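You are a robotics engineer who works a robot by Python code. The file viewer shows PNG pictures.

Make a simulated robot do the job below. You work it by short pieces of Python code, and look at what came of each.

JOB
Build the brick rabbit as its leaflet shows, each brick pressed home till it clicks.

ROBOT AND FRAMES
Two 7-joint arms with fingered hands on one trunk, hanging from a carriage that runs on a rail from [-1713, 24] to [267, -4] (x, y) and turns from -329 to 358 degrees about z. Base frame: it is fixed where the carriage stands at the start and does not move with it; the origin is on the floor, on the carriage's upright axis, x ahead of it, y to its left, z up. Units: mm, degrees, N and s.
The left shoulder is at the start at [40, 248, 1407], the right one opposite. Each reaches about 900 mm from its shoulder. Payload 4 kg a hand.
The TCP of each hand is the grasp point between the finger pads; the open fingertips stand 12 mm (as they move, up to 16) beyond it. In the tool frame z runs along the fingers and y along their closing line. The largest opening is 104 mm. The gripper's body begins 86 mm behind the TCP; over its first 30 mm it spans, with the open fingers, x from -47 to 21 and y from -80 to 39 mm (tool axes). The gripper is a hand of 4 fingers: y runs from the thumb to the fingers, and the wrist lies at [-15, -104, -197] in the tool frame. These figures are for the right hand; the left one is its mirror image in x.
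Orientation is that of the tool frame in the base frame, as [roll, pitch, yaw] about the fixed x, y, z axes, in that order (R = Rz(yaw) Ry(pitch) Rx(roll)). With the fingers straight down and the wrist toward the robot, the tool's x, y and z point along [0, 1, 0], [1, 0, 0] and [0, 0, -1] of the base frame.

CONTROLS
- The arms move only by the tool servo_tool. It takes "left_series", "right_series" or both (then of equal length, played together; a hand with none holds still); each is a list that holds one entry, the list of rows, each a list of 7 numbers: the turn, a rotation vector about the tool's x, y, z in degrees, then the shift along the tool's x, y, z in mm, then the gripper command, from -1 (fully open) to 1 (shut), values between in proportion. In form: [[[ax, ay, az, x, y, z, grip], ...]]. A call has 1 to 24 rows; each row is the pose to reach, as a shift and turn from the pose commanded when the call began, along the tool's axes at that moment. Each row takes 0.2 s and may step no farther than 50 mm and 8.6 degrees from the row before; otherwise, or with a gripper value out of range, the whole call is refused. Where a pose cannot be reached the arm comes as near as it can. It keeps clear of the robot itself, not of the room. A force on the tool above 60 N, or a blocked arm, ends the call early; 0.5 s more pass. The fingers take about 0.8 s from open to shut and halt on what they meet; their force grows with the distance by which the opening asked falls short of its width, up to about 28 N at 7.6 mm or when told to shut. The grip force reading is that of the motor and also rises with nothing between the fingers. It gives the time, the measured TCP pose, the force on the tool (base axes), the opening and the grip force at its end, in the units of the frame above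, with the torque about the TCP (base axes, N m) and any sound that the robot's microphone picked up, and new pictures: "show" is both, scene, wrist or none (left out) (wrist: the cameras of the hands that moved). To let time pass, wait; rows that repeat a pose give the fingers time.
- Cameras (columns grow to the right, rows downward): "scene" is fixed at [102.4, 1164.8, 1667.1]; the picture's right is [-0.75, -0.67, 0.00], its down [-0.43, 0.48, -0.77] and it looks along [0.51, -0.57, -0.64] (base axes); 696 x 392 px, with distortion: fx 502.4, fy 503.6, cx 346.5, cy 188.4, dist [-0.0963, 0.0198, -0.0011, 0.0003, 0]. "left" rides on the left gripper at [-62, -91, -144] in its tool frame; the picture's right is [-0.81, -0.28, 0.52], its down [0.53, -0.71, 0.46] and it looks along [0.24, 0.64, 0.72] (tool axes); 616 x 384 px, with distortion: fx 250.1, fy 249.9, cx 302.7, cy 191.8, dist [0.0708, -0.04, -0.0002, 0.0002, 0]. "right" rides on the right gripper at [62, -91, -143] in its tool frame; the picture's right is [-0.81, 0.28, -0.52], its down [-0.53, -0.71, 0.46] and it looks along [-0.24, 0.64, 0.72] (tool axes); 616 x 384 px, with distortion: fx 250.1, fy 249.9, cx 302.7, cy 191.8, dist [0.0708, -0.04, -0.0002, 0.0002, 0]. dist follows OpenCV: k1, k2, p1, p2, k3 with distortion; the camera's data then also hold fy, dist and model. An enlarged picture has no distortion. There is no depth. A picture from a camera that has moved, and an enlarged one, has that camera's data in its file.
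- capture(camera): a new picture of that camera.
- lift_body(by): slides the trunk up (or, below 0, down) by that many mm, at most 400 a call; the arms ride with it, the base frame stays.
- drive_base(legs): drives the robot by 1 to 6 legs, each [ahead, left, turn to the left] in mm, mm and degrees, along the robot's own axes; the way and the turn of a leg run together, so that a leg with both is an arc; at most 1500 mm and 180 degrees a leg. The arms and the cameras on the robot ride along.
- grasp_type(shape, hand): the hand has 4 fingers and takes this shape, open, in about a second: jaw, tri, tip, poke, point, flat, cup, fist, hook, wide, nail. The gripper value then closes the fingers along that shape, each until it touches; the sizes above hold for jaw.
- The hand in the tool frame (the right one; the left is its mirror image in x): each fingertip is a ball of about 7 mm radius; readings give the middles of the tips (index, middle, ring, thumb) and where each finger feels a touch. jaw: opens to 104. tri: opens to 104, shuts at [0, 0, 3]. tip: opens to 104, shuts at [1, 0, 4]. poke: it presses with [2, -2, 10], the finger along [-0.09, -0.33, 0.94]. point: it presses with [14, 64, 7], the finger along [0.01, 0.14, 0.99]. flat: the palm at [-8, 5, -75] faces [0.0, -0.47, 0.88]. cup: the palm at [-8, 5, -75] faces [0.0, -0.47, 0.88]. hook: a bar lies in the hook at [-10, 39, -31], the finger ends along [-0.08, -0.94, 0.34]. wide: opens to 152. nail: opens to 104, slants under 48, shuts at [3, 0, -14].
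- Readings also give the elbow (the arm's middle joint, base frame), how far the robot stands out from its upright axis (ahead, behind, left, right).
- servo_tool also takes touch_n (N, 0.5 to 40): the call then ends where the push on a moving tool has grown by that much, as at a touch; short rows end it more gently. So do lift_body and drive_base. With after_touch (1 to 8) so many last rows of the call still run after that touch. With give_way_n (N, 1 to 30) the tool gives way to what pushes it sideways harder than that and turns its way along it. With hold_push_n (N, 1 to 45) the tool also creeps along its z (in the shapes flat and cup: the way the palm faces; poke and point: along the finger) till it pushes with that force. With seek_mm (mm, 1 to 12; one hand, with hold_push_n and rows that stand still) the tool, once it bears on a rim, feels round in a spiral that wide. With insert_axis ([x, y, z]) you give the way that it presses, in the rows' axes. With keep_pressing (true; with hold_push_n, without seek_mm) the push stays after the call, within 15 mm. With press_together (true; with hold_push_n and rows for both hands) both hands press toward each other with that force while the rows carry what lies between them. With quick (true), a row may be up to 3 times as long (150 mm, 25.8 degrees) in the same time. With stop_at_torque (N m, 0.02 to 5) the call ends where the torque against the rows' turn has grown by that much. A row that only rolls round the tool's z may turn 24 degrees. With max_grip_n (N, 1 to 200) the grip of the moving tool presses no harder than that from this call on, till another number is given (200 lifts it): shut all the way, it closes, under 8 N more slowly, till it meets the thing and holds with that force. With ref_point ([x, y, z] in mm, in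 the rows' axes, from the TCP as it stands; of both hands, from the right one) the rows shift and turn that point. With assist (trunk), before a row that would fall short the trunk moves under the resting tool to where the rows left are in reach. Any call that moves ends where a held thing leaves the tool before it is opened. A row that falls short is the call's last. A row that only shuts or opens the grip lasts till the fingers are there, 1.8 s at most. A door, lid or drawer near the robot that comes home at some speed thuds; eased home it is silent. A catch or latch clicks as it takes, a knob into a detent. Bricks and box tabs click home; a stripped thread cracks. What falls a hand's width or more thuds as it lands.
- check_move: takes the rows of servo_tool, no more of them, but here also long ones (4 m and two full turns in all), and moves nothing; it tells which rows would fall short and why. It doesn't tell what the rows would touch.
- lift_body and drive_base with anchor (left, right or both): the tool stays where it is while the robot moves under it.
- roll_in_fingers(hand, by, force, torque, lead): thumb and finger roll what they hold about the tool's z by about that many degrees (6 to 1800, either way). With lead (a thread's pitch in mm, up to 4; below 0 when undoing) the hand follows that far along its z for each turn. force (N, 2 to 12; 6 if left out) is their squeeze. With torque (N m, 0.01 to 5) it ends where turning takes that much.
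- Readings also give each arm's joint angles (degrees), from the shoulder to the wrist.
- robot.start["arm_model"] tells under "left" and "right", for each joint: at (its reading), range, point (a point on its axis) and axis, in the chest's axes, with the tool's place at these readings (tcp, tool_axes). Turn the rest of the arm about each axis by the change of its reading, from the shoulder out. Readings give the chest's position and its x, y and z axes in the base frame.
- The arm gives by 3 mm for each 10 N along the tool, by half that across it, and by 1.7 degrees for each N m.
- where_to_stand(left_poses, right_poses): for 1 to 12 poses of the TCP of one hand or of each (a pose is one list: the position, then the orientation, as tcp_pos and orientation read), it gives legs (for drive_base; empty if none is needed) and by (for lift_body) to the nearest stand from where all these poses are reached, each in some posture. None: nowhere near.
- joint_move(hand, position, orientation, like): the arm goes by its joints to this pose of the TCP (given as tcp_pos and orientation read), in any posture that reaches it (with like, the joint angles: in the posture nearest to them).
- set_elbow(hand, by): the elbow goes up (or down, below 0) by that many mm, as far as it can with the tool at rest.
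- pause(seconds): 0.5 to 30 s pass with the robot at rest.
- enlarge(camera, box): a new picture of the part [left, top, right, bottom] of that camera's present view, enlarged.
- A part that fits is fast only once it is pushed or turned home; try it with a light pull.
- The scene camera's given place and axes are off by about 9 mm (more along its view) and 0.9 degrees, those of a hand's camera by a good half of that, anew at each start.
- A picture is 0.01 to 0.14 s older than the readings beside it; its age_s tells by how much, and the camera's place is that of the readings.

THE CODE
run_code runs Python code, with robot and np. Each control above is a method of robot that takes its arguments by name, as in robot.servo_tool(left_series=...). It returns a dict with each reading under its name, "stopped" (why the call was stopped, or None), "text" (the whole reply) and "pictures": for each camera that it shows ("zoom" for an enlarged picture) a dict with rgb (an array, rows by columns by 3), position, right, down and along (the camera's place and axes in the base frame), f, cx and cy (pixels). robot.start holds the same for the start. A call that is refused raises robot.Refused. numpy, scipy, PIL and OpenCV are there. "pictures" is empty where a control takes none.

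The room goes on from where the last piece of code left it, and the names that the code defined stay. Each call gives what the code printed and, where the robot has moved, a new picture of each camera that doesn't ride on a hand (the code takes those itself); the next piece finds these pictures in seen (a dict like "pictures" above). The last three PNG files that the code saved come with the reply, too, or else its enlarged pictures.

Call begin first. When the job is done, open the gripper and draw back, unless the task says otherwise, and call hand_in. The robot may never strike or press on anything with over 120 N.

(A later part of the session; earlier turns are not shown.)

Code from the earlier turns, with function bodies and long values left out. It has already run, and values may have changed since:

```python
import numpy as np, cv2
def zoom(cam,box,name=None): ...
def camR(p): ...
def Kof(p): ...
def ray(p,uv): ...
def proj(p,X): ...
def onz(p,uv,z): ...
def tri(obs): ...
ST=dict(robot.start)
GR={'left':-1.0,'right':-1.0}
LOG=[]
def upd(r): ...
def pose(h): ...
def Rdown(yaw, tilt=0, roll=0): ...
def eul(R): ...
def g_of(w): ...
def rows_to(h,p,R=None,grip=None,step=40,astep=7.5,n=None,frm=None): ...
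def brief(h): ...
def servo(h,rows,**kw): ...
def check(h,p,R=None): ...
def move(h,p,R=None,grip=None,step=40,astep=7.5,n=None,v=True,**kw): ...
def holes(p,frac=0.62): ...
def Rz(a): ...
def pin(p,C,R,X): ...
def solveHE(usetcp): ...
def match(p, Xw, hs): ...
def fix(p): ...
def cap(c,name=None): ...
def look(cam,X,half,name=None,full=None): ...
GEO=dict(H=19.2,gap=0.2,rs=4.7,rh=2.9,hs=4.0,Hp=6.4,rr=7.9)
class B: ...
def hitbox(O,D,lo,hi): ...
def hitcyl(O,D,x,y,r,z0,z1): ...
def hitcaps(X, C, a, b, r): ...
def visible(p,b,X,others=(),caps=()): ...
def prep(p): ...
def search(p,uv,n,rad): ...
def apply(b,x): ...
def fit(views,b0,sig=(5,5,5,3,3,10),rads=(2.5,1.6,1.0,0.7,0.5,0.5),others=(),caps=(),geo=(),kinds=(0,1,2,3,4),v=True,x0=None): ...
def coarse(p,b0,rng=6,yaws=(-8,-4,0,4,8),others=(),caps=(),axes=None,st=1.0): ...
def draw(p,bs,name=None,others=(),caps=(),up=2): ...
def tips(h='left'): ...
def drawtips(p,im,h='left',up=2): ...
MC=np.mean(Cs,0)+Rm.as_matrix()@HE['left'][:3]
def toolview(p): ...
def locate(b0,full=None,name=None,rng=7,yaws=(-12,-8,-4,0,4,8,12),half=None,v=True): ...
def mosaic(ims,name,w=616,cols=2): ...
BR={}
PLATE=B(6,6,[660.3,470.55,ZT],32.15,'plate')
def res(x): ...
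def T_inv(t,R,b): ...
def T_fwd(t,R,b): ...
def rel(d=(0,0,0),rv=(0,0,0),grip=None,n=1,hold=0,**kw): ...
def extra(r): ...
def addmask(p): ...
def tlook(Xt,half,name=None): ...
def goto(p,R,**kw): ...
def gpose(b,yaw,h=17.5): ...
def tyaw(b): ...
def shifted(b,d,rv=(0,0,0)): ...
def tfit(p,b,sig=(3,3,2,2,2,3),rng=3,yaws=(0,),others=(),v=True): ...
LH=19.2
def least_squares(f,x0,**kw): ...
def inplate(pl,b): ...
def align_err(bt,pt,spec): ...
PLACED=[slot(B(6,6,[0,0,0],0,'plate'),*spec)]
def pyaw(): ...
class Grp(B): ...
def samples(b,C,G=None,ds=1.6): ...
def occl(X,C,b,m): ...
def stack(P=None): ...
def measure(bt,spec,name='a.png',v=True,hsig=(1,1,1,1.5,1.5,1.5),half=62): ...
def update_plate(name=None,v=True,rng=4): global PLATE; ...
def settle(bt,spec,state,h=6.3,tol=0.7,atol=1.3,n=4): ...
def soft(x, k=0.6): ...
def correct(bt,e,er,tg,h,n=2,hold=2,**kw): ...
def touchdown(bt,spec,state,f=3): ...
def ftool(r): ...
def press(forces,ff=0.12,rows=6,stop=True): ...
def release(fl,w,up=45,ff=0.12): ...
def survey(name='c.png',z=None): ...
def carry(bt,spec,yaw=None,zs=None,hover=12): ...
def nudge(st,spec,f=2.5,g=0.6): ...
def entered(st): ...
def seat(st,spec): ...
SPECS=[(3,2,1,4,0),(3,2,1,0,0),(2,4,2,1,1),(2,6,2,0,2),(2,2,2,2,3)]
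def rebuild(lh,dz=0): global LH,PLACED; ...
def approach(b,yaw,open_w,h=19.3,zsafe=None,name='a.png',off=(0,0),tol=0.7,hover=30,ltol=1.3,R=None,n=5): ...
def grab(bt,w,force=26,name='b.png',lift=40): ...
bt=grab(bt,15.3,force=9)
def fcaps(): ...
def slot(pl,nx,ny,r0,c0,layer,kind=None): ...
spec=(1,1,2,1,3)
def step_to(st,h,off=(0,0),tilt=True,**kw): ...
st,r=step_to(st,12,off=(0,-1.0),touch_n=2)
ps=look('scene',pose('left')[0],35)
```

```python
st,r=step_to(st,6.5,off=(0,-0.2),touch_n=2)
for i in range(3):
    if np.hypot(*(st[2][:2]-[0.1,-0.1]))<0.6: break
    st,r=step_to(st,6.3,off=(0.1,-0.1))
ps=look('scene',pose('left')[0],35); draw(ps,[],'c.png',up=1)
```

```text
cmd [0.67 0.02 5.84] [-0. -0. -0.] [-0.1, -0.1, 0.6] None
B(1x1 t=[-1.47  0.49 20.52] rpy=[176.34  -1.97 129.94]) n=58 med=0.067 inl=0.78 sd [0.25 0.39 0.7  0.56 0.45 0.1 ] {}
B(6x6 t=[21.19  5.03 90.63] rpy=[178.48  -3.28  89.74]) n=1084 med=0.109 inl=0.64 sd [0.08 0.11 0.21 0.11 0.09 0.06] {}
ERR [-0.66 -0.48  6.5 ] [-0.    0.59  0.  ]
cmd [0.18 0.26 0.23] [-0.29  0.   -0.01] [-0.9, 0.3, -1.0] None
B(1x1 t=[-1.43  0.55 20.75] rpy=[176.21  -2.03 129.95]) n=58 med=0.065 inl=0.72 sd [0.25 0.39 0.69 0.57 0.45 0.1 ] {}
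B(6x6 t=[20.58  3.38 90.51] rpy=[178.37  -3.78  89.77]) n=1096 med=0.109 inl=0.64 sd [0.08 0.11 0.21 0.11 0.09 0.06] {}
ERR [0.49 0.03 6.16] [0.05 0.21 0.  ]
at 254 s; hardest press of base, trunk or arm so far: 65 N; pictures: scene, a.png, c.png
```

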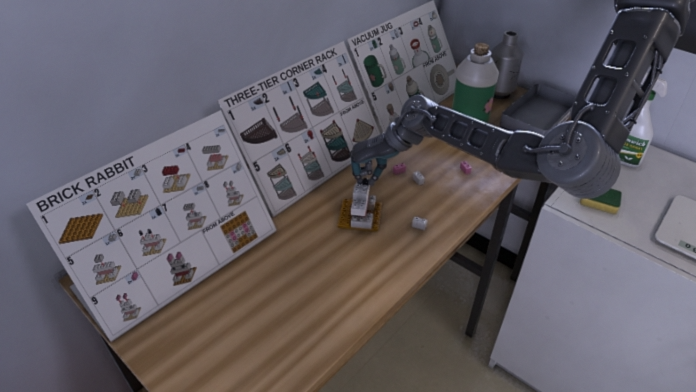

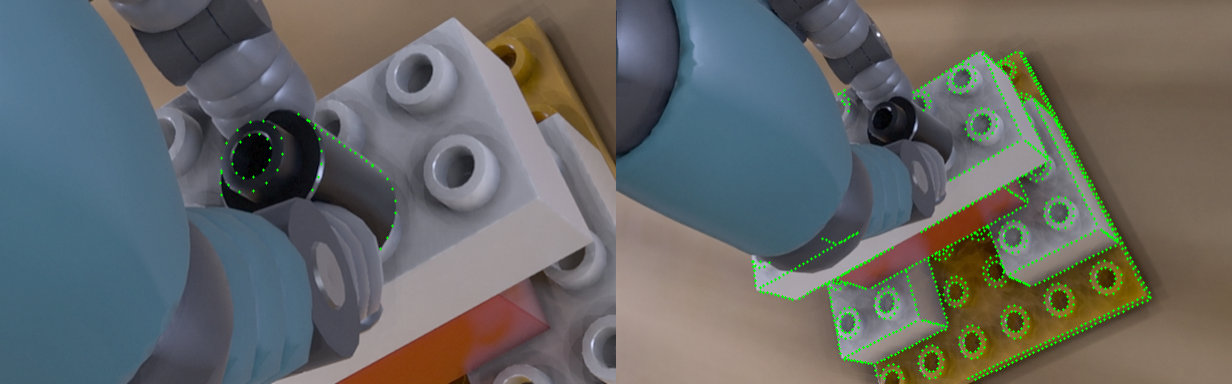

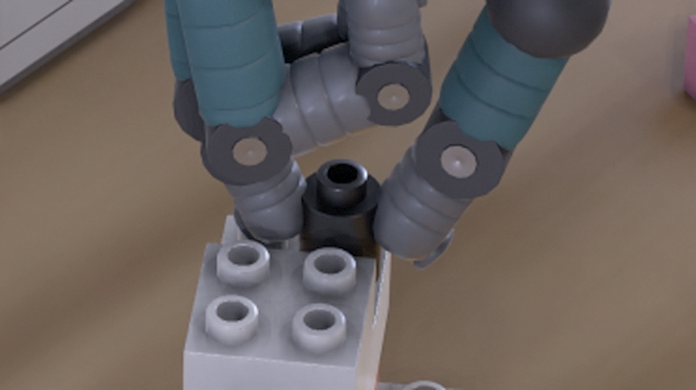

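```python
st=touchdown(st[0],spec,st,f=2); print(st[0],extra({'text':LOG[-1]}))
ps=look('scene',pose('left')[0],35); draw(ps,[],'c.png',up=1)
```

```text
left t=255.9 p=[665.4, 444.4, 920.3] o=[176.5, -1.7, 122.6] F=[0.4, 0.0, 0.3] T=[-0.04, 0.0, 0.03] w=9.6 gf=9.0 stop=stopped in row 7 (left hand): the force on the tool c 
ERR [1.08 0.41 1.  ] [-0.88 -0.57 -0.  ]
B(1x1 t=[-1.16  0.65 20.87] rpy=[176.02  -0.81 129.95]) left_touch: [[-0.9, 7.8, 4.0], -, -, [-1.5, -8.6, 3.3]] | stopped in row 7 (left hand): the force on the tool changed by as much as was asked; the commanded pose now lies on the row's line, as far along as the tool got
at 256 s; hardest press of base, trunk or arm so far: 65 N; pictures: scene, a.png, c.png
```

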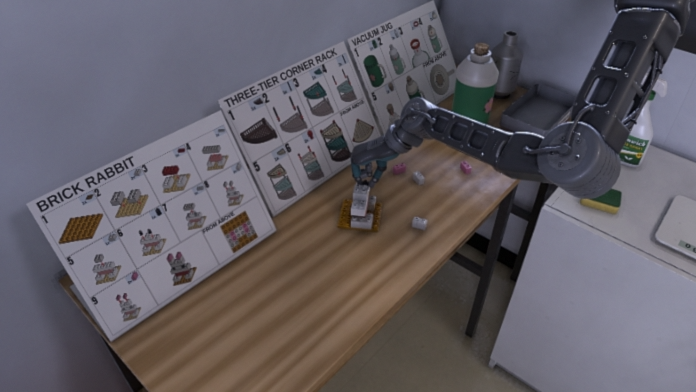

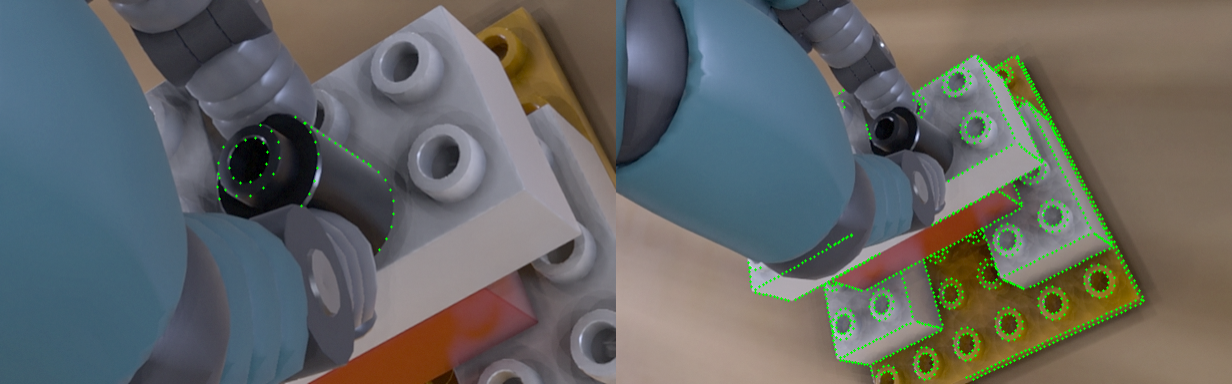

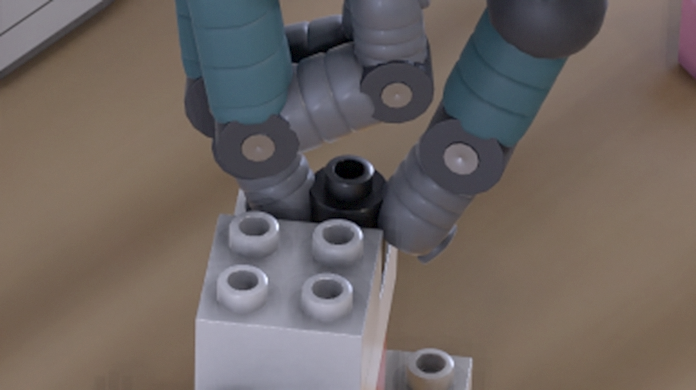

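```python
c,fl=press((4,6,8),ff=0.15)
st=measure(st[0],spec,v=True)
ps=look('scene',pose('left')[0],35); draw(ps,[],'c.png',up=1)
```

```text
4 p [665.6, 444.2, 920.4] Ft [ 0.15 -0.6  -3.77] T [-0.01, 0.01, 0.03] w 10.5 [[-0.5, 6.9, 4.2], None, None, [-1.3, -8.4, 3.0]]   None
6 p [665.8, 444.2, 917.2] Ft [ 0.01 -0.43 -3.89] T [-0.02, -0.02, 0.0] w 10.6 [[-0.7, 7.6, 4.6], None, None, [-1.0, -7.8, 2.7]] HEARD click None
B(1x1 t=[-1.01  0.94 20.79] rpy=[176.15  -0.67 129.95]) n=44 med=0.082 inl=0.80 sd [0.32 0.51 0.74 1.05 0.76 0.1 ] {}
B(6x6 t=[20.54  3.03 81.8 ] rpy=[178.4   -3.9   90.12]) n=1069 med=0.115 inl=0.61 sd [0.08 0.11 0.2  0.11 0.08 0.07] {}
ERR [ 1.81  0.76 -2.5 ] [-0.93 -0.91 -0.  ]
at 259 s; hardest press of base, trunk or arm so far: 65 N; pictures: scene, a.png, c.png
```

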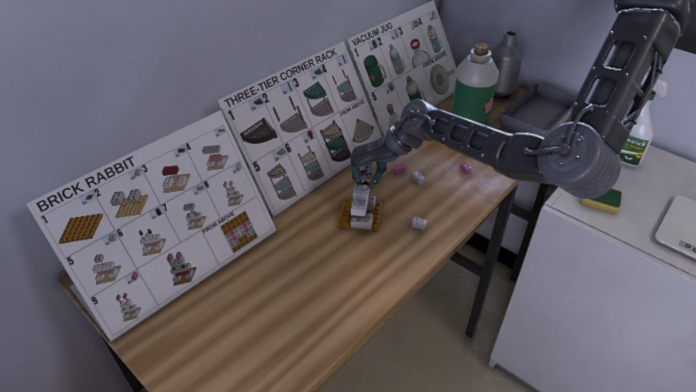

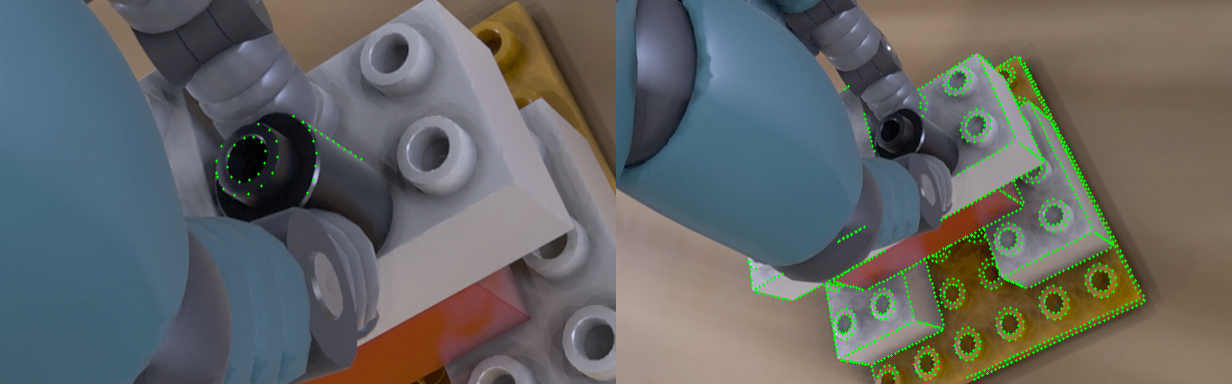

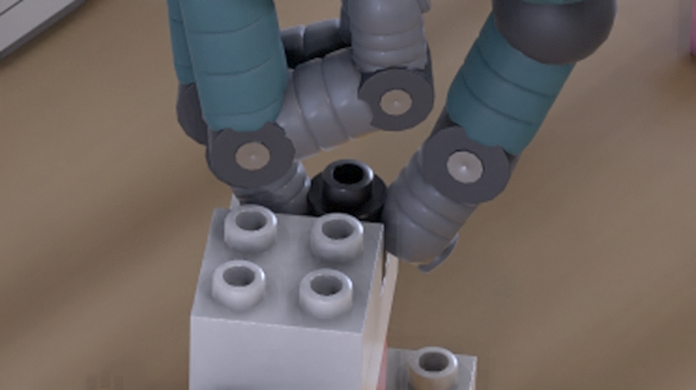

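```python
def release(fl,w,up=45,ff=0.12,side=(0,0)):
    r=rel((0,ff*(fl-2),0),n=3,hold=2,hold_push_n=1.5); print(brief('left')[:150],r.get('heard',''))
    r=rel(grip=g_of(w),hold=2); print(brief('left')[:150],r.get('heard',''),r.get('left_touch'))
    R=pose('left')[1]
    if any(side): r=rel(R.T@PLATE.R@np.r_[side,1.0],n=1,hold=0)
    r=rel(R.T@[0,0,up],n=7,hold=0); print(brief('left')[:150],r.get('heard',''))
release(fl,25,ff=0.15,side=(0,-0.7))
SPECS.append(spec); rebuild(19.2)
pt,q=survey()
ey=inplate(pt,PLACED[-1]); p=tlook(ey.t-[0,0,10],22)
oth=[inplate(pt,x) for x in PLACED[:-1]]
b=fit([p],ey,sig=(.3,.3,.05,.05,.05,.05),rads=(.8,.6,.4),others=oth,geo=('rr','H')); print(pt.R.T@(b.t-ey.t)); draw(p,[b],'a.png',others=oth,up=1)
```

```text
left t=260.0 p=[666.0, 444.5, 917.7] o=[176.4, -1.6, 122.5] F=[0.0, -0.2, 0.9] T=[0.0, 0.01, -0.04] w=10.6 gf=8.7 stop=None 
left t=261.8 p=[665.6, 444.1, 917.1] o=[176.4, -1.6, 122.5] F=[-1.5, -0.1, 0.5] T=[0.03, 0.02, -0.03] w=25.2 gf=0.1 stop=None  None
left t=264.1 p=[666.3, 444.7, 962.1] o=[176.4, -1.6, 122.5] F=[-0.2, 0.8, 0.2] T=[0.01, -0.05, -0.01] w=25.2 gf=0.0 stop=None 
B(6x6 t=[-52.63   9.99 139.75] rpy=[-179.95    0.13   90.52]) n=1476 med=0.113 inl=0.59 sd [0.04 0.09 0.21 0.08 0.07 0.07] {}
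PLATE B(6x6 t=[660.27 468.1  836.62] rpy=[ 0.15  0.07 32.58])
B(1x1 t=[-76.73   1.57  77.19] rpy=[-179.95    0.13   90.52]) n=89 med=0.060 inl=0.75 sd [0.05 0.13 0.05 0.05 0.05 0.05] {'rr': np.float64(7.77), 'H': np.float64(18.38)}
[-0.05 -0.12  0.  ]
at 265 s; hardest press of base, trunk or arm so far: 65 N; pictures: scene, c.png, a.png
```

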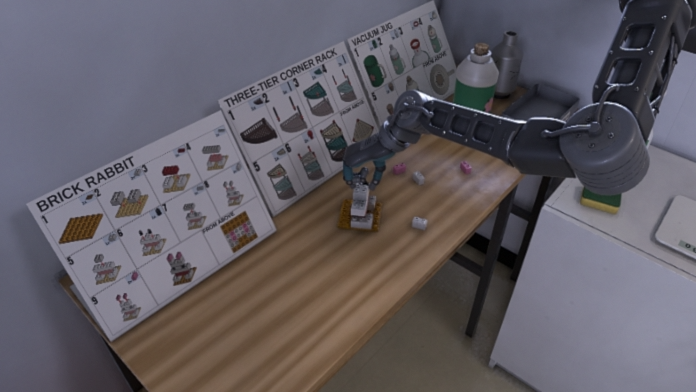

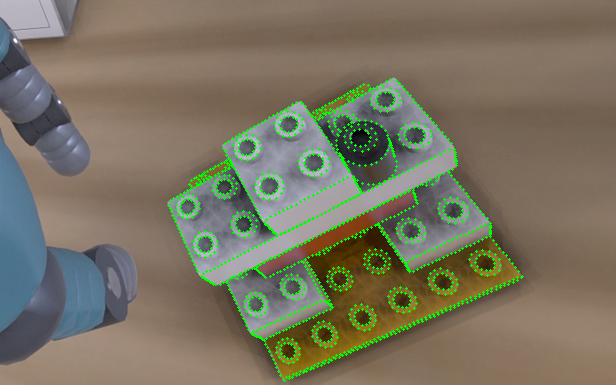

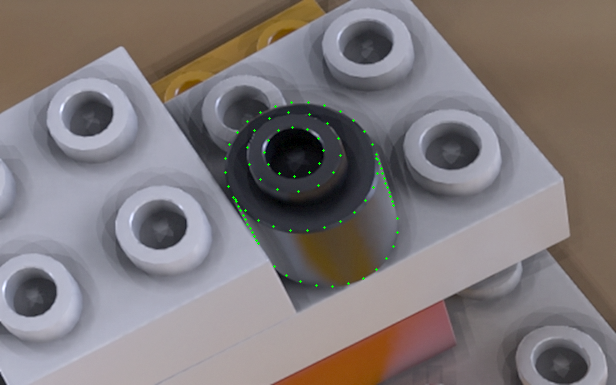

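```python
GEO['rr']=7.7
goto([650,350,1000],Rdown(0),v=False); goto([710,120,980],Rdown(-32),grip=g_of(30)); print(ST['left_elbow'],ST['left_joint angles'])
bt=approach(BR['k2'],-32,30,h=18.3,zsafe=940,off=(-0.6,0.4),ltol=0.5)
ps=look('scene',pose('left')[0]+[0,0,50],110); draw(ps,[T_fwd(*pose('left'),bt)],'b.png',up=1)
```

```text
left t=268.7 p=[708.1, 120.1, 979.2] o=[-180.0, 0.1, 58.0] F=[0.5, 0.3, 0.3] T=[-0.01, -0.04, -0.01] w=29.1 gf=0.0 stop=None err [-1.9  0.1 -0.8]
[348.8, 409.3, 1192.1] [18.4, 33.9, -42.8, 101.4, 30.1, -55.5, 11.9]
left t=270.7 p=[722.5, 28.1, 885.4] o=[180.0, -0.2, 58.2] F=[0.3, 0.0, -0.8] T=[0.01, -0.01, -0.05] w=29.1 gf=0.0 stop=None err [-0.6  1.3  1.9]
[375.2, 312.7, 1160.5] [21.0, 16.3, -49.2, 78.7, 18.0, -45.7, 13.7]
B(1x1 t=[-2.53  2.36 50.28] rpy=[179.81  -0.    58.2 ]) n=93 med=0.107 inl=0.68 sd [0.18 0.24 0.52 0.26 0.24 0.1 ] {}
B(1x1 t=[-0.16 -1.04 20.85] rpy=[179.82   0.02  58.2 ]) n=88 med=0.095 inl=0.68 sd [0.26 0.34 0.62 0.27 0.25 0.1 ] {}
B(1x1 t=[-1.23  0.18 18.4 ] rpy=[179.8    0.07  58.2 ]) n=94 med=0.098 inl=0.66 sd [0.25 0.34 0.6  0.26 0.24 0.1 ] {}
B(1x1 t=[-0.43  0.27 18.24] rpy=[179.8    0.11  58.2 ]) n=94 med=0.085 inl=0.69 sd [0.25 0.33 0.6  0.26 0.24 0.1 ] {}
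left t=273.5 p=[724.2, 27.1, 853.0] o=[180.0, -0.2, 58.3] F=[-0.1, 0.0, -0.7] T=[0.0, -0.02, 0.0] w=29.1 gf=0.0 stop=None
at 273 s; hardest press of base, trunk or arm so far: 65 N; pictures: scene, a.png, b.png
```

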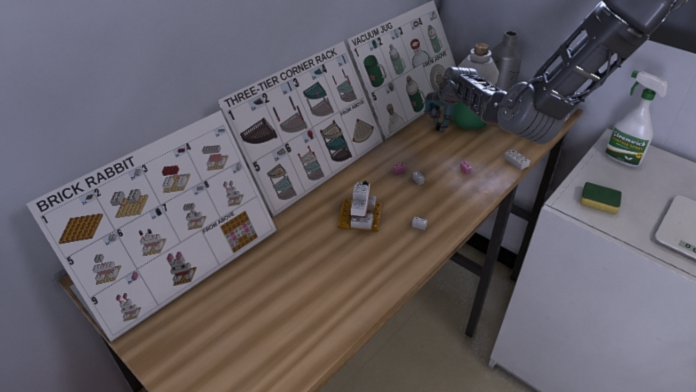

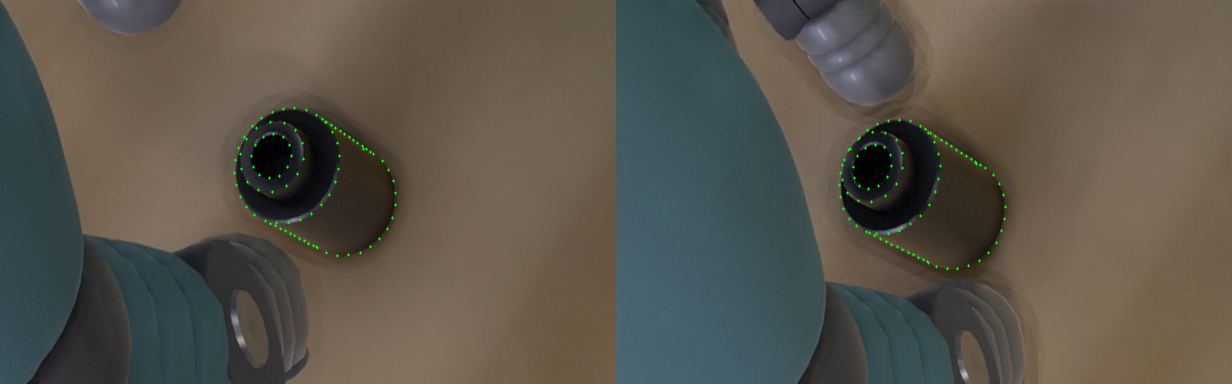

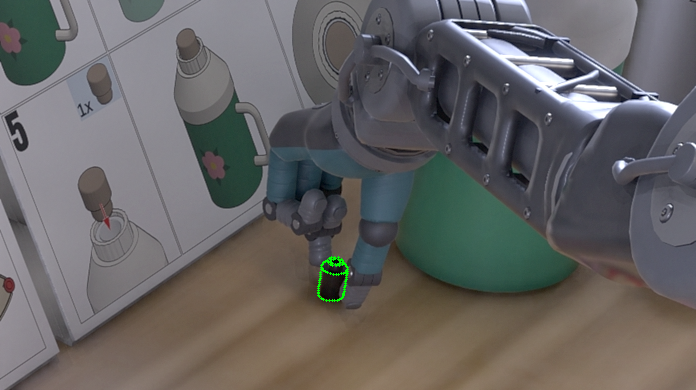

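```python
ZH=18.0
def setz(bt,z):
    b=bt.copy(); v=b.t-MC; b.t=b.t+v*(z-b.t[2])/v[2]; return b
def measure(bt,spec,name='a.png',v=True,hsig=(1,1,1,1.5,1.5,1.5),half=62):
    pt=T_inv(*pose('left'),stack())
    if bt.kind=='round': hsig=(1,1,.1,1.5,1.5,.1); bt=setz(bt,ZH)
    p=tlook(bt.t-[0,0,10],max(24,max(bt.nx,bt.ny)*7+18)); bt=tfit(p,bt,sig=hsig,rng=1.8,others=[pt],v=v)
    q=tlook(pt.t+pt.R@[-6,-6,5+spec[4]*12],half); pt=tfit(q,pt,sig=(2,2,1.5,.3,.3,.7),others=[bt],v=v,rng=3.6)
    e,er,tg=align_err(bt,pt,spec); print('ERR',e,er)
    if name: mosaic([draw(p,[bt],others=[pt],caps=fcaps(),up=1),draw(q,[pt],others=[bt],caps=fcaps(),up=1)],name)
    return bt,pt,e,er,tg
bt=grab(bt,15.3,force=9)
p0,R0=pose('left'); goto([p0[0]-5,p0[1]+25,950],R0,v=False); goto([680,220,990],Rdown(-20),v=False)
spec=(1,1,2,4,3)
st=carry(bt,spec,zs=990,hover=30,yaw=3)
```

```text
left t=275.4 p=[724.3, 27.2, 853.3] o=[180.0, -0.2, 58.3] F=[-0.4, 0.6, 0.9] T=[0.04, -0.04, -0.04] w=15.5 gf=9.4 stop=None left_mean force: [0.03, -0.08, 0.69] | left_touch: [[-0.9, 7.6, 2.1], -, -, [0.2, -7.7, 1.9]] [[-1.6, 12.2, 3.0], [9.6, -3.2, -57.1], [25.1, -6.0, -65.4], [-1.3, -13.9, 2.4]]
B(1x1 t=[-0.34 -0.43 18.45] rpy=[-179.46   -0.55   58.2 ]) n=61 med=0.071 inl=0.79 sd [0.28 0.44 0.76 0.6  0.42 0.1 ] {}
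left t=276.7 p=[722.4, 26.4, 893.2] o=[180.0, -0.2, 58.3] F=[0.0, -0.8, 0.1] T=[0.01, 0.01, 0.02] w=15.4 gf=9.0 stop=None left_touch: [[-0.5, 7.4, 3.1], -, -, [0.0, -8.1, 1.7]]
B(1x1 t=[-0.3  -0.68 18.57] rpy=[-179.02   -1.2    58.19]) n=60 med=0.052 inl=0.78 sd [0.28 0.44 0.76 0.61 0.41 0.1 ] {}
left t=282.0 p=[639.3, 483.8, 991.7] o=[-179.7, -0.1, 125.4] F=[-0.5, 0.1, -0.3] T=[-0.02, 0.01, 0.0] w=15.6 gf=9.5 stop=None err [-1.3 -0.2  1.7]
B(1x1 t=[-0.07 -1.13 18.01] rpy=[-178.98   -0.65   58.19]) n=59 med=0.056 inl=0.80 sd [0.08 0.14 0.1  0.62 0.38 0.1 ] {}
B(6x6 t=[-25.23   8.63 155.26] rpy=[179.99   0.16  92.99]) n=1457 med=0.096 inl=0.68 sd [0.04 0.07 0.19 0.06 0.06 0.05] {}
ERR [-2.66  0.6  74.69] [ 0.47  1.29 -0.01]
cmd [-0.4   1.86 44.67] [-0.98 -0.05 -0.  ] [0.9, -0.8, 0.9] None
B(1x1 t=[-0.01 -1.25 18.  ] rpy=[-178.81   -0.74   58.19]) n=58 med=0.082 inl=0.74 sd [0.09 0.14 0.1  0.66 0.42 0.1 ] {}
B(6x6 t=[-24.16   5.39 109.62] rpy=[179.84  -0.85  93.  ]) n=1329 med=0.108 inl=0.64 sd [0.04 0.08 0.18 0.07 0.07 0.07] {}
ERR [-1.25 -0.48 28.95] [0.71 0.44 0.  ]
at 284 s; hardest press of base, trunk or arm so far: 65 N; pictures: scene, b.png, a.png, c.png
```

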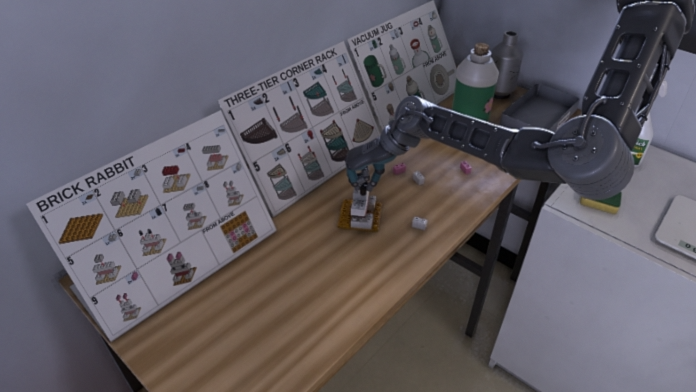

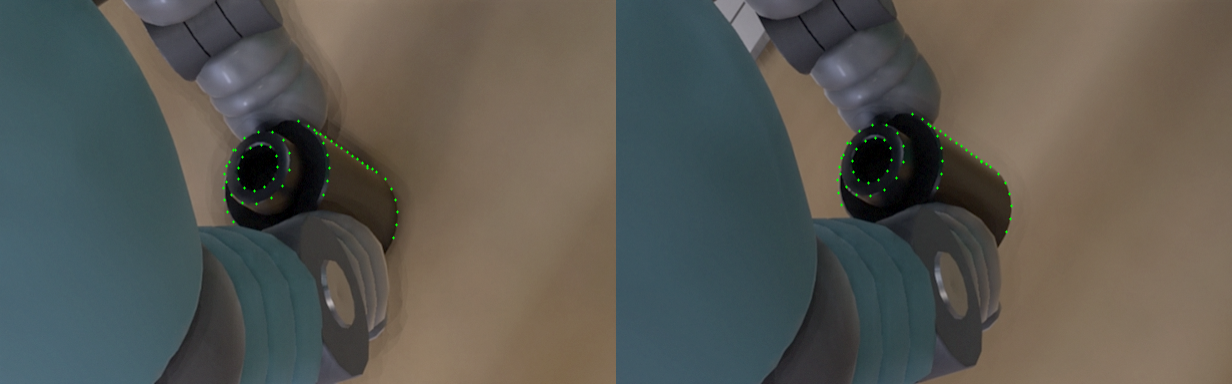

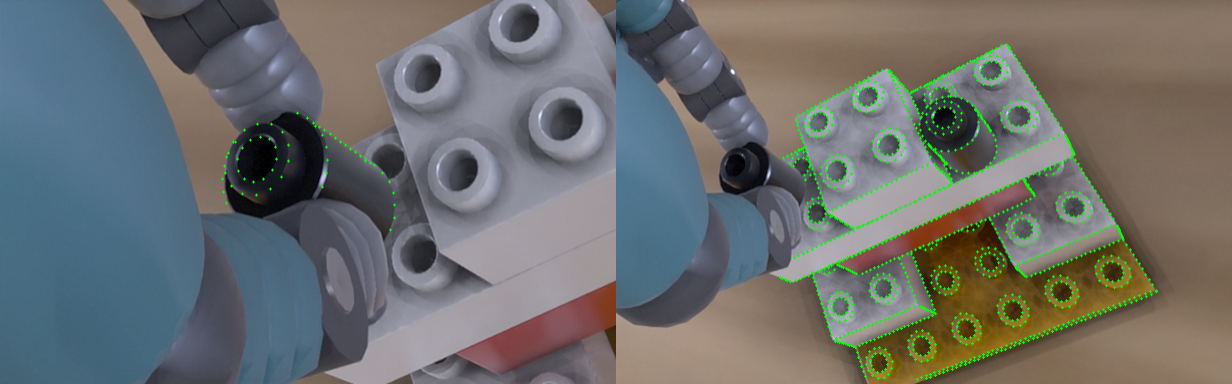

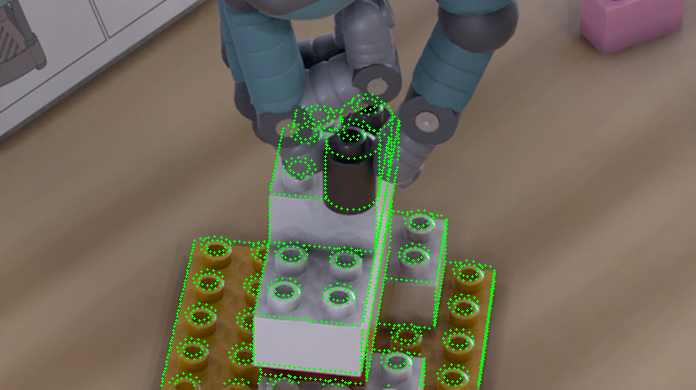

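```python
st,r=step_to(st,21,off=(0,1.3))
st,r=step_to(st,12,off=(0,1.0),touch_n=2); print(r.get('left_touch'))
if not r['stopped']:
    st,r=step_to(st,6.5,off=(0,0.3),touch_n=2); print(r.get('left_touch'))
    for i in range(2):
        if np.hypot(*(st[2][:2]-[0.0,0.1]))<0.6 or r['stopped']: break
        st,r=step_to(st,6.3,off=(0.0,0.1))
ps=look('scene',pose('left')[0],35); draw(ps,[],'c.png',up=1)
```

```text
cmd [1.25 0.6  7.97] [ 0.02 -0.41 -0.01] [1.3, 0.2, 0.1] None
B(1x1 t=[-0.14 -1.06 18.01] rpy=[-179.37   -0.44   58.19]) n=57 med=0.078 inl=0.67 sd [0.09 0.15 0.1  0.7  0.41 0.1 ] {}
B(6x6 t=[-24.52   4.78 100.91] rpy=[-179.63   -0.92   93.02]) n=1273 med=0.108 inl=0.65 sd [0.04 0.1  0.2  0.08 0.07 0.07] {}
ERR [-0.44  0.56 20.02] [-0.1 -0.2 -0. ]
cmd [0.27 0.11 8.02] [-0. -0. -0.] [0.1, -0.7, -0.8] None
B(1x1 t=[-0.34 -1.11 18.  ] rpy=[-179.62   -0.92   58.2 ]) n=49 med=0.094 inl=0.80 sd [0.15 0.21 0.1  0.91 0.68 0.1 ] {}
B(6x6 t=[-24.52   4.13  93.32] rpy=[-179.64   -0.98   92.99]) n=1273 med=0.113 inl=0.63 sd [0.04 0.1  0.2  0.09 0.07 0.07] {}
ERR [ 0.21  0.36 12.44] [-0.58 -0.01  0.  ]
[[0.4, 7.2, 3.0], None, None, [-0.6, -8.2, 3.2]]
cmd [-0.07 -0.21  5.94] [-0.02  0.29  0.  ] [-0.1, 0.0, -0.6] None
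B(1x1 t=[-0.81 -1.44 18.  ] rpy=[-179.9    -1.25   58.2 ]) n=48 med=0.092 inl=0.75 sd [0.15 0.22 0.1  0.96 0.73 0.1 ] {}
B(6x6 t=[-25.36   4.71  87.45] rpy=[179.87  -0.84  92.98]) n=1287 med=0.114 inl=0.62 sd [0.04 0.1  0.19 0.09 0.07 0.07] {}
ERR [-0.44  0.05  6.78] [-0.51  0.24  0.  ]
[[-1.1, 7.2, 3.6], None, None, [-1.2, -8.3, 1.8]]
at 286 s; hardest press of base, trunk or arm so far: 65 N; pictures: scene, a.png, c.png
```

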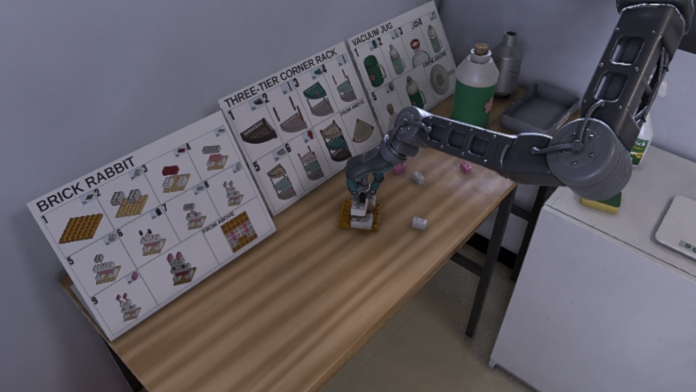

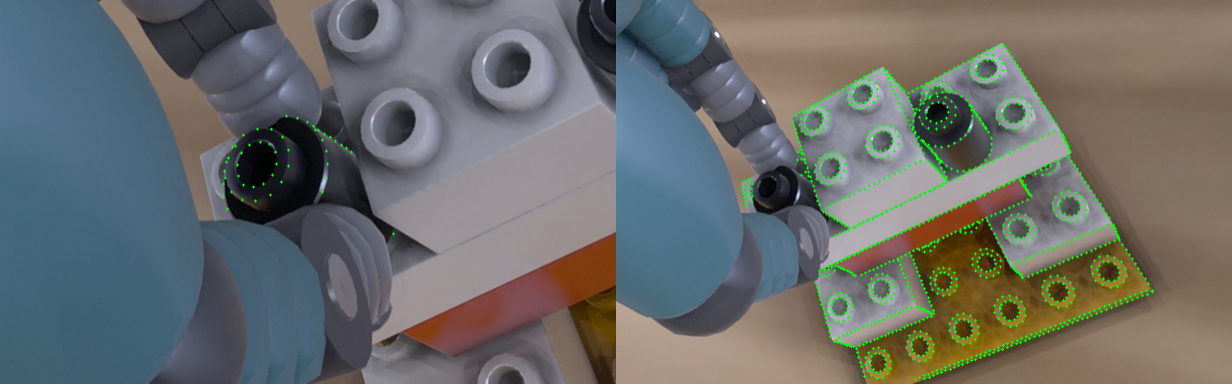

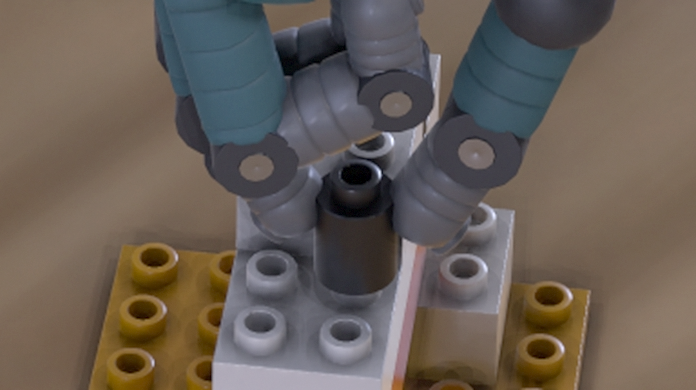

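```python
st=touchdown(st[0],spec,st,f=2); print(st[0],extra({'text':LOG[-1]}))
c=0
if st[2][2]<3.6 and np.hypot(*st[2][:2])<0.8:
    c,fl=press((4,6,8),ff=0.15)
    st=measure(st[0],spec,v=True)
ps=look('scene',pose('left')[0],35); draw(ps,[],'c.png',up=1)
```

```text
left t=287.0 p=[641.6, 484.8, 920.4] o=[179.3, -0.1, 125.5] F=[0.4, -0.5, 0.9] T=[-0.02, 0.03, -0.02] w=15.7 gf=9.0 stop=stopped in row 4 (left hand): the force on the to 
ERR [-0.69 -0.72  4.48] [-1.53  0.02  0.01]
B(1x1 t=[-0.98 -1.86 18.  ] rpy=[179.14  -1.64  58.23]) left_touch: [[-1.8, 5.6, 3.4], -, -, [0.1, -9.3, 2.1]] | stopped in row 4 (left hand): the force on the tool changed by as much as was asked; the commanded pose now lies on the row's line, as far along as the tool got
at 287 s; hardest press of base, trunk or arm so far: 65 N; pictures: scene, a.png, c.png
```

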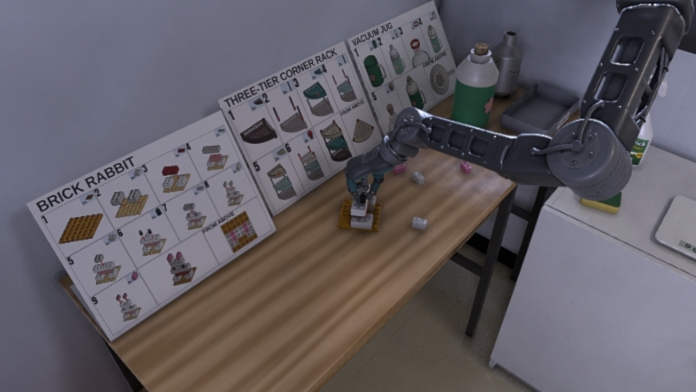

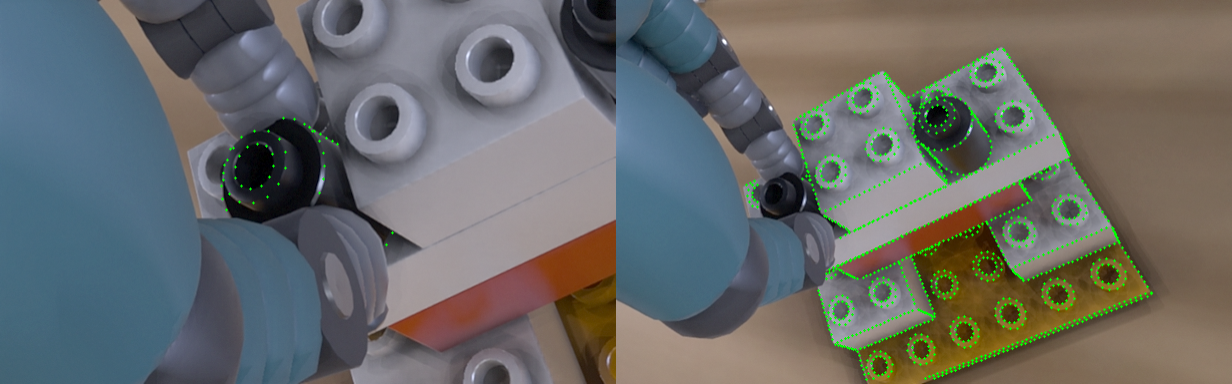

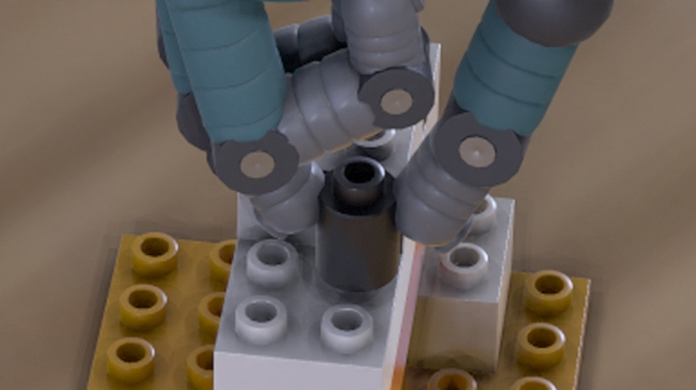

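```python
def scene_tool(pt,X,half=45):
    # scene view expressed in the tool frame, registered on the stack
    t,R=pose('left'); ps=look('scene',R@X+t,half); addmask(ps)
    q=dict(ps); q['position']=R.T@(ps['position']-t); q['right'],q['down'],q['along']=(R.T@camR(ps)).T
    return q
def register(q,pt,others):
    c=coarse(q,pt,rng=3,yaws=(0,),axes=[q['right'],q['down']],caps=fcaps(),others=others,st=0.75)
    b=fit([q],c,sig=(1,1,1,.02,.02,.02),rads=(1,.7,.5),caps=fcaps(),others=others,v=False)
    d=b.t-pt.t; d-=q['along']*(d@q['along']); q['position']=q['position']-d
    return q
def measure2(st,spec,name='b.png'):
    bt,pt=st[:2]
    qs=register(scene_tool(pt,bt.t),pt,[bt])
    p=tlook(bt.t-[0,0,10],max(24,max(bt.nx,bt.ny)*7+18))
    b=fit([p,qs],bt,sig=(2,2,2,2,2,2 if bt.kind!='round' else .1),rads=(1.2,.8,.6,.5),caps=fcaps(),others=[pt])
    e,er,tg=align_err(b,pt,spec); print('ERR2',e,er)
    mosaic([draw(p,[b],others=[pt],caps=fcaps(),up=1),draw(qs,[b,pt],caps=fcaps(),up=1)],name)
    return b,pt,e,er,tg
st2=measure2(st,spec)
```

```text
B(1x1 t=[-0.7  -1.29 18.71] rpy=[178.87  -1.48  58.23]) n=109 med=0.143 inl=0.53 sd [0.12 0.11 0.12 0.51 0.61 0.1 ] {}
ERR2 [-0.13 -0.41  3.77] [-1.66 -0.27  0.01]
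at 287 s; hardest press of base, trunk or arm so far: 65 N; pictures: b.png
```

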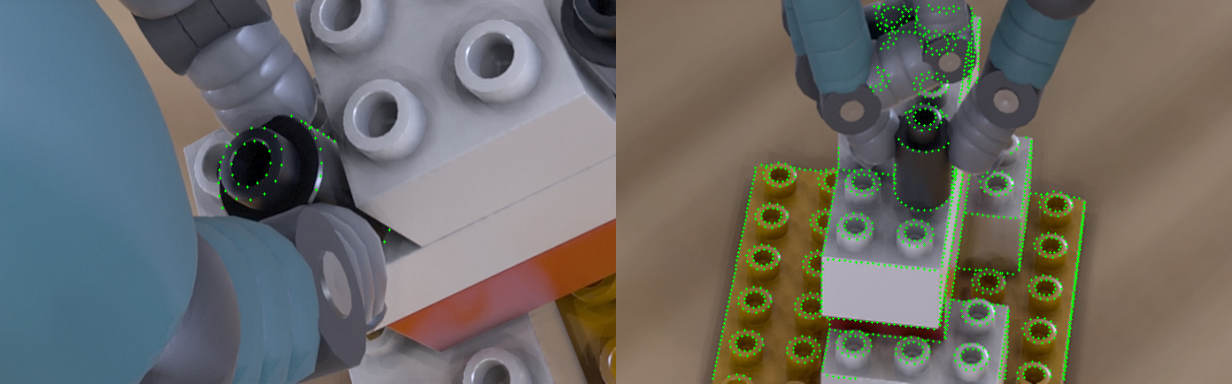

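```python
tg=st2[4]; r=rel(tg.R@[0.1,0.35,0],n=2,hold=3,hold_push_n=3); print(ftool(r),r.get('heard',''),ST['left_tcp_pos'],r.get('left_touch'))
c=0
if 'heard' not in r:
    st=measure(st[0],spec,v=True); st2=measure2(st,spec)
    if st2[2][2]<3.7 and np.hypot(*st2[2][:2])<0.5:
        c,fl=press((5,7,9),ff=0.15)
st=measure(st[0],spec,v=True); st2=measure2(st,spec)
```

```text
[-0.02 -0.83 -3.17]  [641.8, 484.6, 920.8] [[-1.2, 5.6, 2.4], None, None, [0.0, -9.6, 2.8]]
B(1x1 t=[-1.1  -1.66 17.99] rpy=[177.83  -1.94  58.27]) n=46 med=0.081 inl=0.80 sd [0.18 0.23 0.1  0.99 0.84 0.1 ] {}
B(6x6 t=[-25.08   4.45  84.21] rpy=[179.89  -0.91  93.01]) n=1256 med=0.114 inl=0.62 sd [0.04 0.1  0.19 0.09 0.07 0.07] {}
ERR [-0.42 -0.5   3.54] [-2.78 -0.56  0.03]
B(1x1 t=[-0.93 -1.06 18.4 ] rpy=[177.15  -1.37  58.29]) n=108 med=0.178 inl=0.45 sd [0.13 0.12 0.13 0.56 0.63 0.1 ] {}
ERR2 [ 0.18 -0.29  3.13] [-3.02 -1.41  0.02]
5 p [641.5, 485.7, 918.0] Ft [-0.14 -0.61 -2.75] T [-0.01, -0.01, 0.01] w 15.5 [[-0.8, 5.4, 3.1], None, None, [-0.6, -8.7, 2.9]]   None
7 p [641.8, 484.7, 915.9] Ft [-0.91 -1.   -7.31] T [-0.02, 0.02, 0.0] w 15.7 [[-1.2, 5.8, 2.5], None, None, [0.2, -9.2, 2.7]] HEARD click None
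B(1x1 t=[-0.97 -1.24 18.  ] rpy=[178.48  -1.63  58.25]) n=42 med=0.053 inl=0.69 sd [0.19 0.26 0.1  1.11 0.87 0.1 ] {}
B(6x6 t=[-24.63   4.39  80.56] rpy=[179.9   -1.02  93.03]) n=1237 med=0.116 inl=0.60 sd [0.04 0.1  0.19 0.09 0.07 0.07] {}
ERR [ 0.01 -0.78 -0.14] [-2.08 -0.54  0.01]
B(1x1 t=[-0.95 -0.86 17.86] rpy=[178.1   -0.38  58.25]) n=102 med=0.138 inl=0.54 sd [0.14 0.12 0.15 0.55 0.74 0.1 ] {}
ERR2 [ 0.39 -0.74  0.01] [-1.68 -1.79 -0.01]
at 291 s; hardest press of base, trunk or arm so far: 65 N; pictures: scene, a.png, b.png
```

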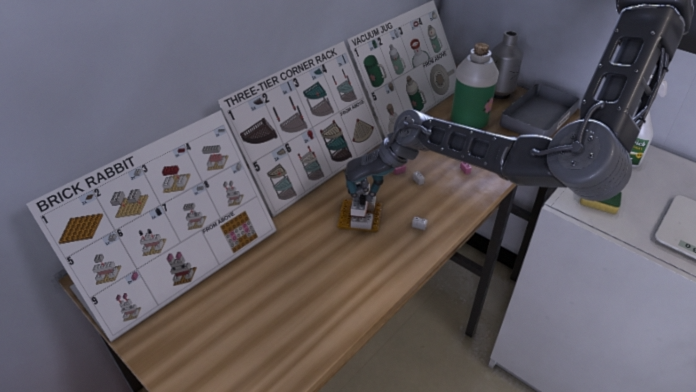

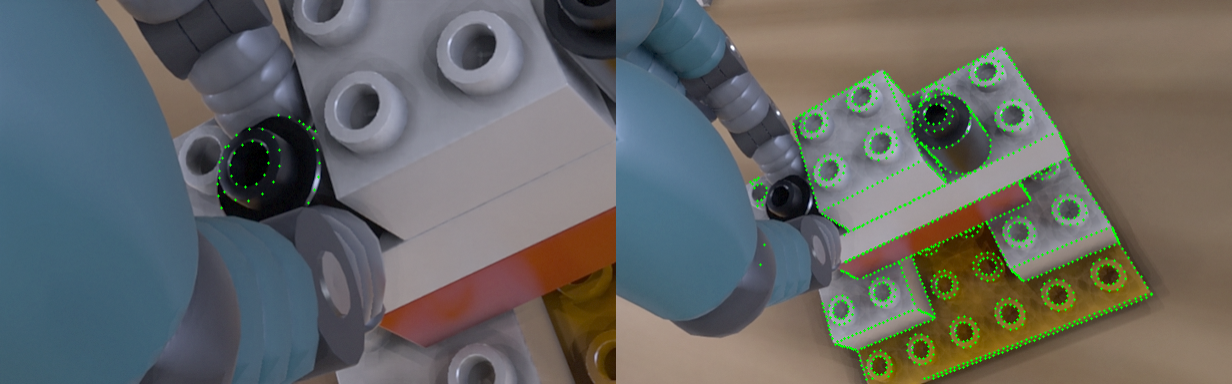

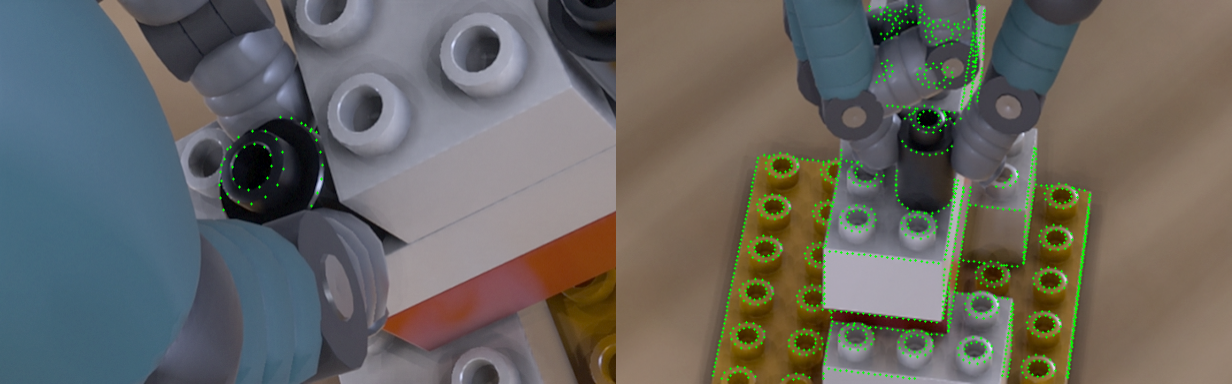

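```python
release(fl,25,ff=0.15,side=(0,1.2))
SPECS.append(spec); rebuild(19.2)
pt,q=survey()
goto([560,330,1000],Rdown(20),v=False)
r=upd(robot.grasp_type(shape='tri',hand='left')); GR['left']=-1
goto([500,150,980],Rdown(20),grip=g_of(50)); print(ST['left_elbow'],ST['left_joint angles'])
for yaw in (72.6,-107.4):
    t,R=gpose(BR['w24'],yaw,18); print(check('left',t+[0,0,100],R)); print(check('left',t,R))
```

```text
left t=292.5 p=[641.8, 485.4, 916.6] o=[179.3, -0.1, 125.4] F=[0.2, -0.7, 2.9] T=[-0.02, 0.03, 0.0] w=15.9 gf=9.2 stop=None 
left t=293.9 p=[641.9, 486.0, 916.7] o=[179.3, -0.2, 125.5] F=[0.1, -0.2, 0.9] T=[-0.04, 0.0, -0.02] w=26.3 gf=0.0 stop=None  None
left t=296.2 p=[639.5, 487.3, 961.5] o=[179.2, -0.1, 125.5] F=[0.4, 0.2, 0.0] T=[0.0, 0.01, 0.01] w=27.4 gf=0.1 stop=None 
B(6x6 t=[-52.19  10.29 141.45] rpy=[-179.89   -0.1    90.19]) n=1514 med=0.122 inl=0.58 sd [0.04 0.09 0.22 0.08 0.07 0.07] {}
PLATE B(6x6 t=[660.06 469.19 836.04] rpy=[ 0.01  0.1  32.61])
left t=300.9 p=[500.1, 149.6, 980.8] o=[179.9, 0.0, 110.0] F=[0.1, -1.0, 0.4] T=[0.02, 0.01, -0.02] w=48.4 gf=0.1 stop=None err [ 0.1 -0.4  0.8]
[149.0, 378.8, 1167.1] [-22.7, 27.8, -38.0, 131.7, -28.1, -81.6, 66.9]
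every row is in reach
left fingertips at the last pose, as now bent (base frame): [[489.0, 47.0, 948.0], [472.0, 53.0, 948.0], [445.0, 21.0, 1008.0], [462.0, -10.0, 949.0]]
every row is in reach
left fingertips at the last pose, as now bent (base frame): [[489.0, 48.0, 848.0], [472.0, 53.0, 848.0], [445.0, 22.0, 908.0], [461.0, -10.0, 849.0]]
every row is in reach
left fingertips at the last pose, as now bent (base frame): [[453.0, -6.0, 948.0], [470.0, -12.0, 948.0], [497.0, 19.0, 1008.0], [481.0, 51.0, 949.0]]
every row is in reach
left fingertips at the last pose, as now bent (base frame): [[453.0, -6.0, 848.0], [470.0, -12.0, 848.0], [497.0, 20.0, 908.0], [481.0, 51.0, 849.0]]
at 301 s; hardest press of base, trunk or arm so far: 65 N; pictures: scene, c.png
```

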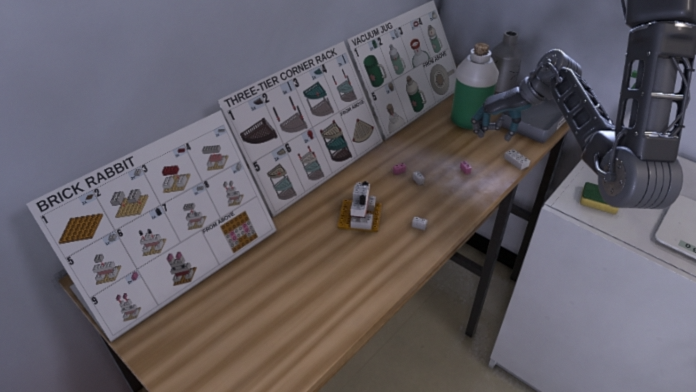

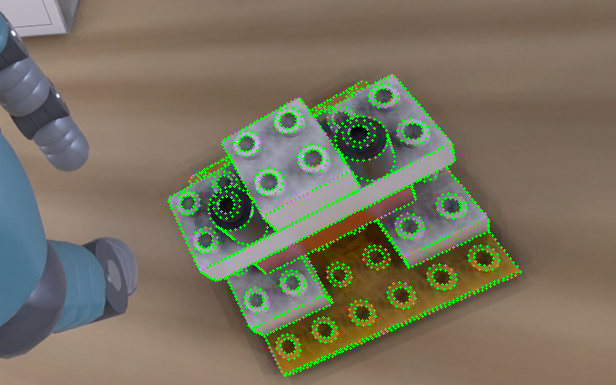

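```python
goto([500,90,965],Rdown(-45),v=False); print(ST['left_elbow'],ST['left_joint angles'])
bt=approach(BR['w24'],-107.4,50,h=18.5,zsafe=940)
```

```text
[258.0, 474.1, 1215.9] [-1.3, 48.7, -52.1, 127.9, 14.0, -50.8, 20.5]
left t=306.2 p=[471.6, 17.8, 882.6] o=[179.7, 0.0, -17.4] F=[-0.5, 0.3, -0.4] T=[-0.03, 0.03, 0.03] w=49.4 gf=0.0 stop=None err [-1.1 -2.3 -0.9]
[376.0, 412.1, 1198.6] [27.1, 36.2, -78.2, 100.5, 66.8, -47.9, -56.1]
B(4x2 t=[-1.46 -1.95 48.44] rpy=[-179.78    0.05   -0.11]) n=317 med=0.051 inl=0.83 sd [0.09 0.15 0.3  0.22 0.21 0.16] {}
B(4x2 t=[ 0.2   1.56 22.  ] rpy=[-179.84    0.03   -0.01]) n=288 med=0.036 inl=0.80 sd [0.1  0.18 0.31 0.2  0.22 0.18] {}
B(4x2 t=[-0.09  0.02 19.07] rpy=[-179.87    0.      0.02]) n=275 med=0.032 inl=0.80 sd [0.1  0.18 0.32 0.2  0.22 0.19] {}
left t=308.3 p=[470.9, 20.2, 852.8] o=[179.7, -0.1, -17.2] F=[0.0, -0.6, -0.4] T=[0.04, 0.01, 0.01] w=49.4 gf=0.1 stop=None
at 308 s; hardest press of base, trunk or arm so far: 65 N; pictures: scene, a.png
```

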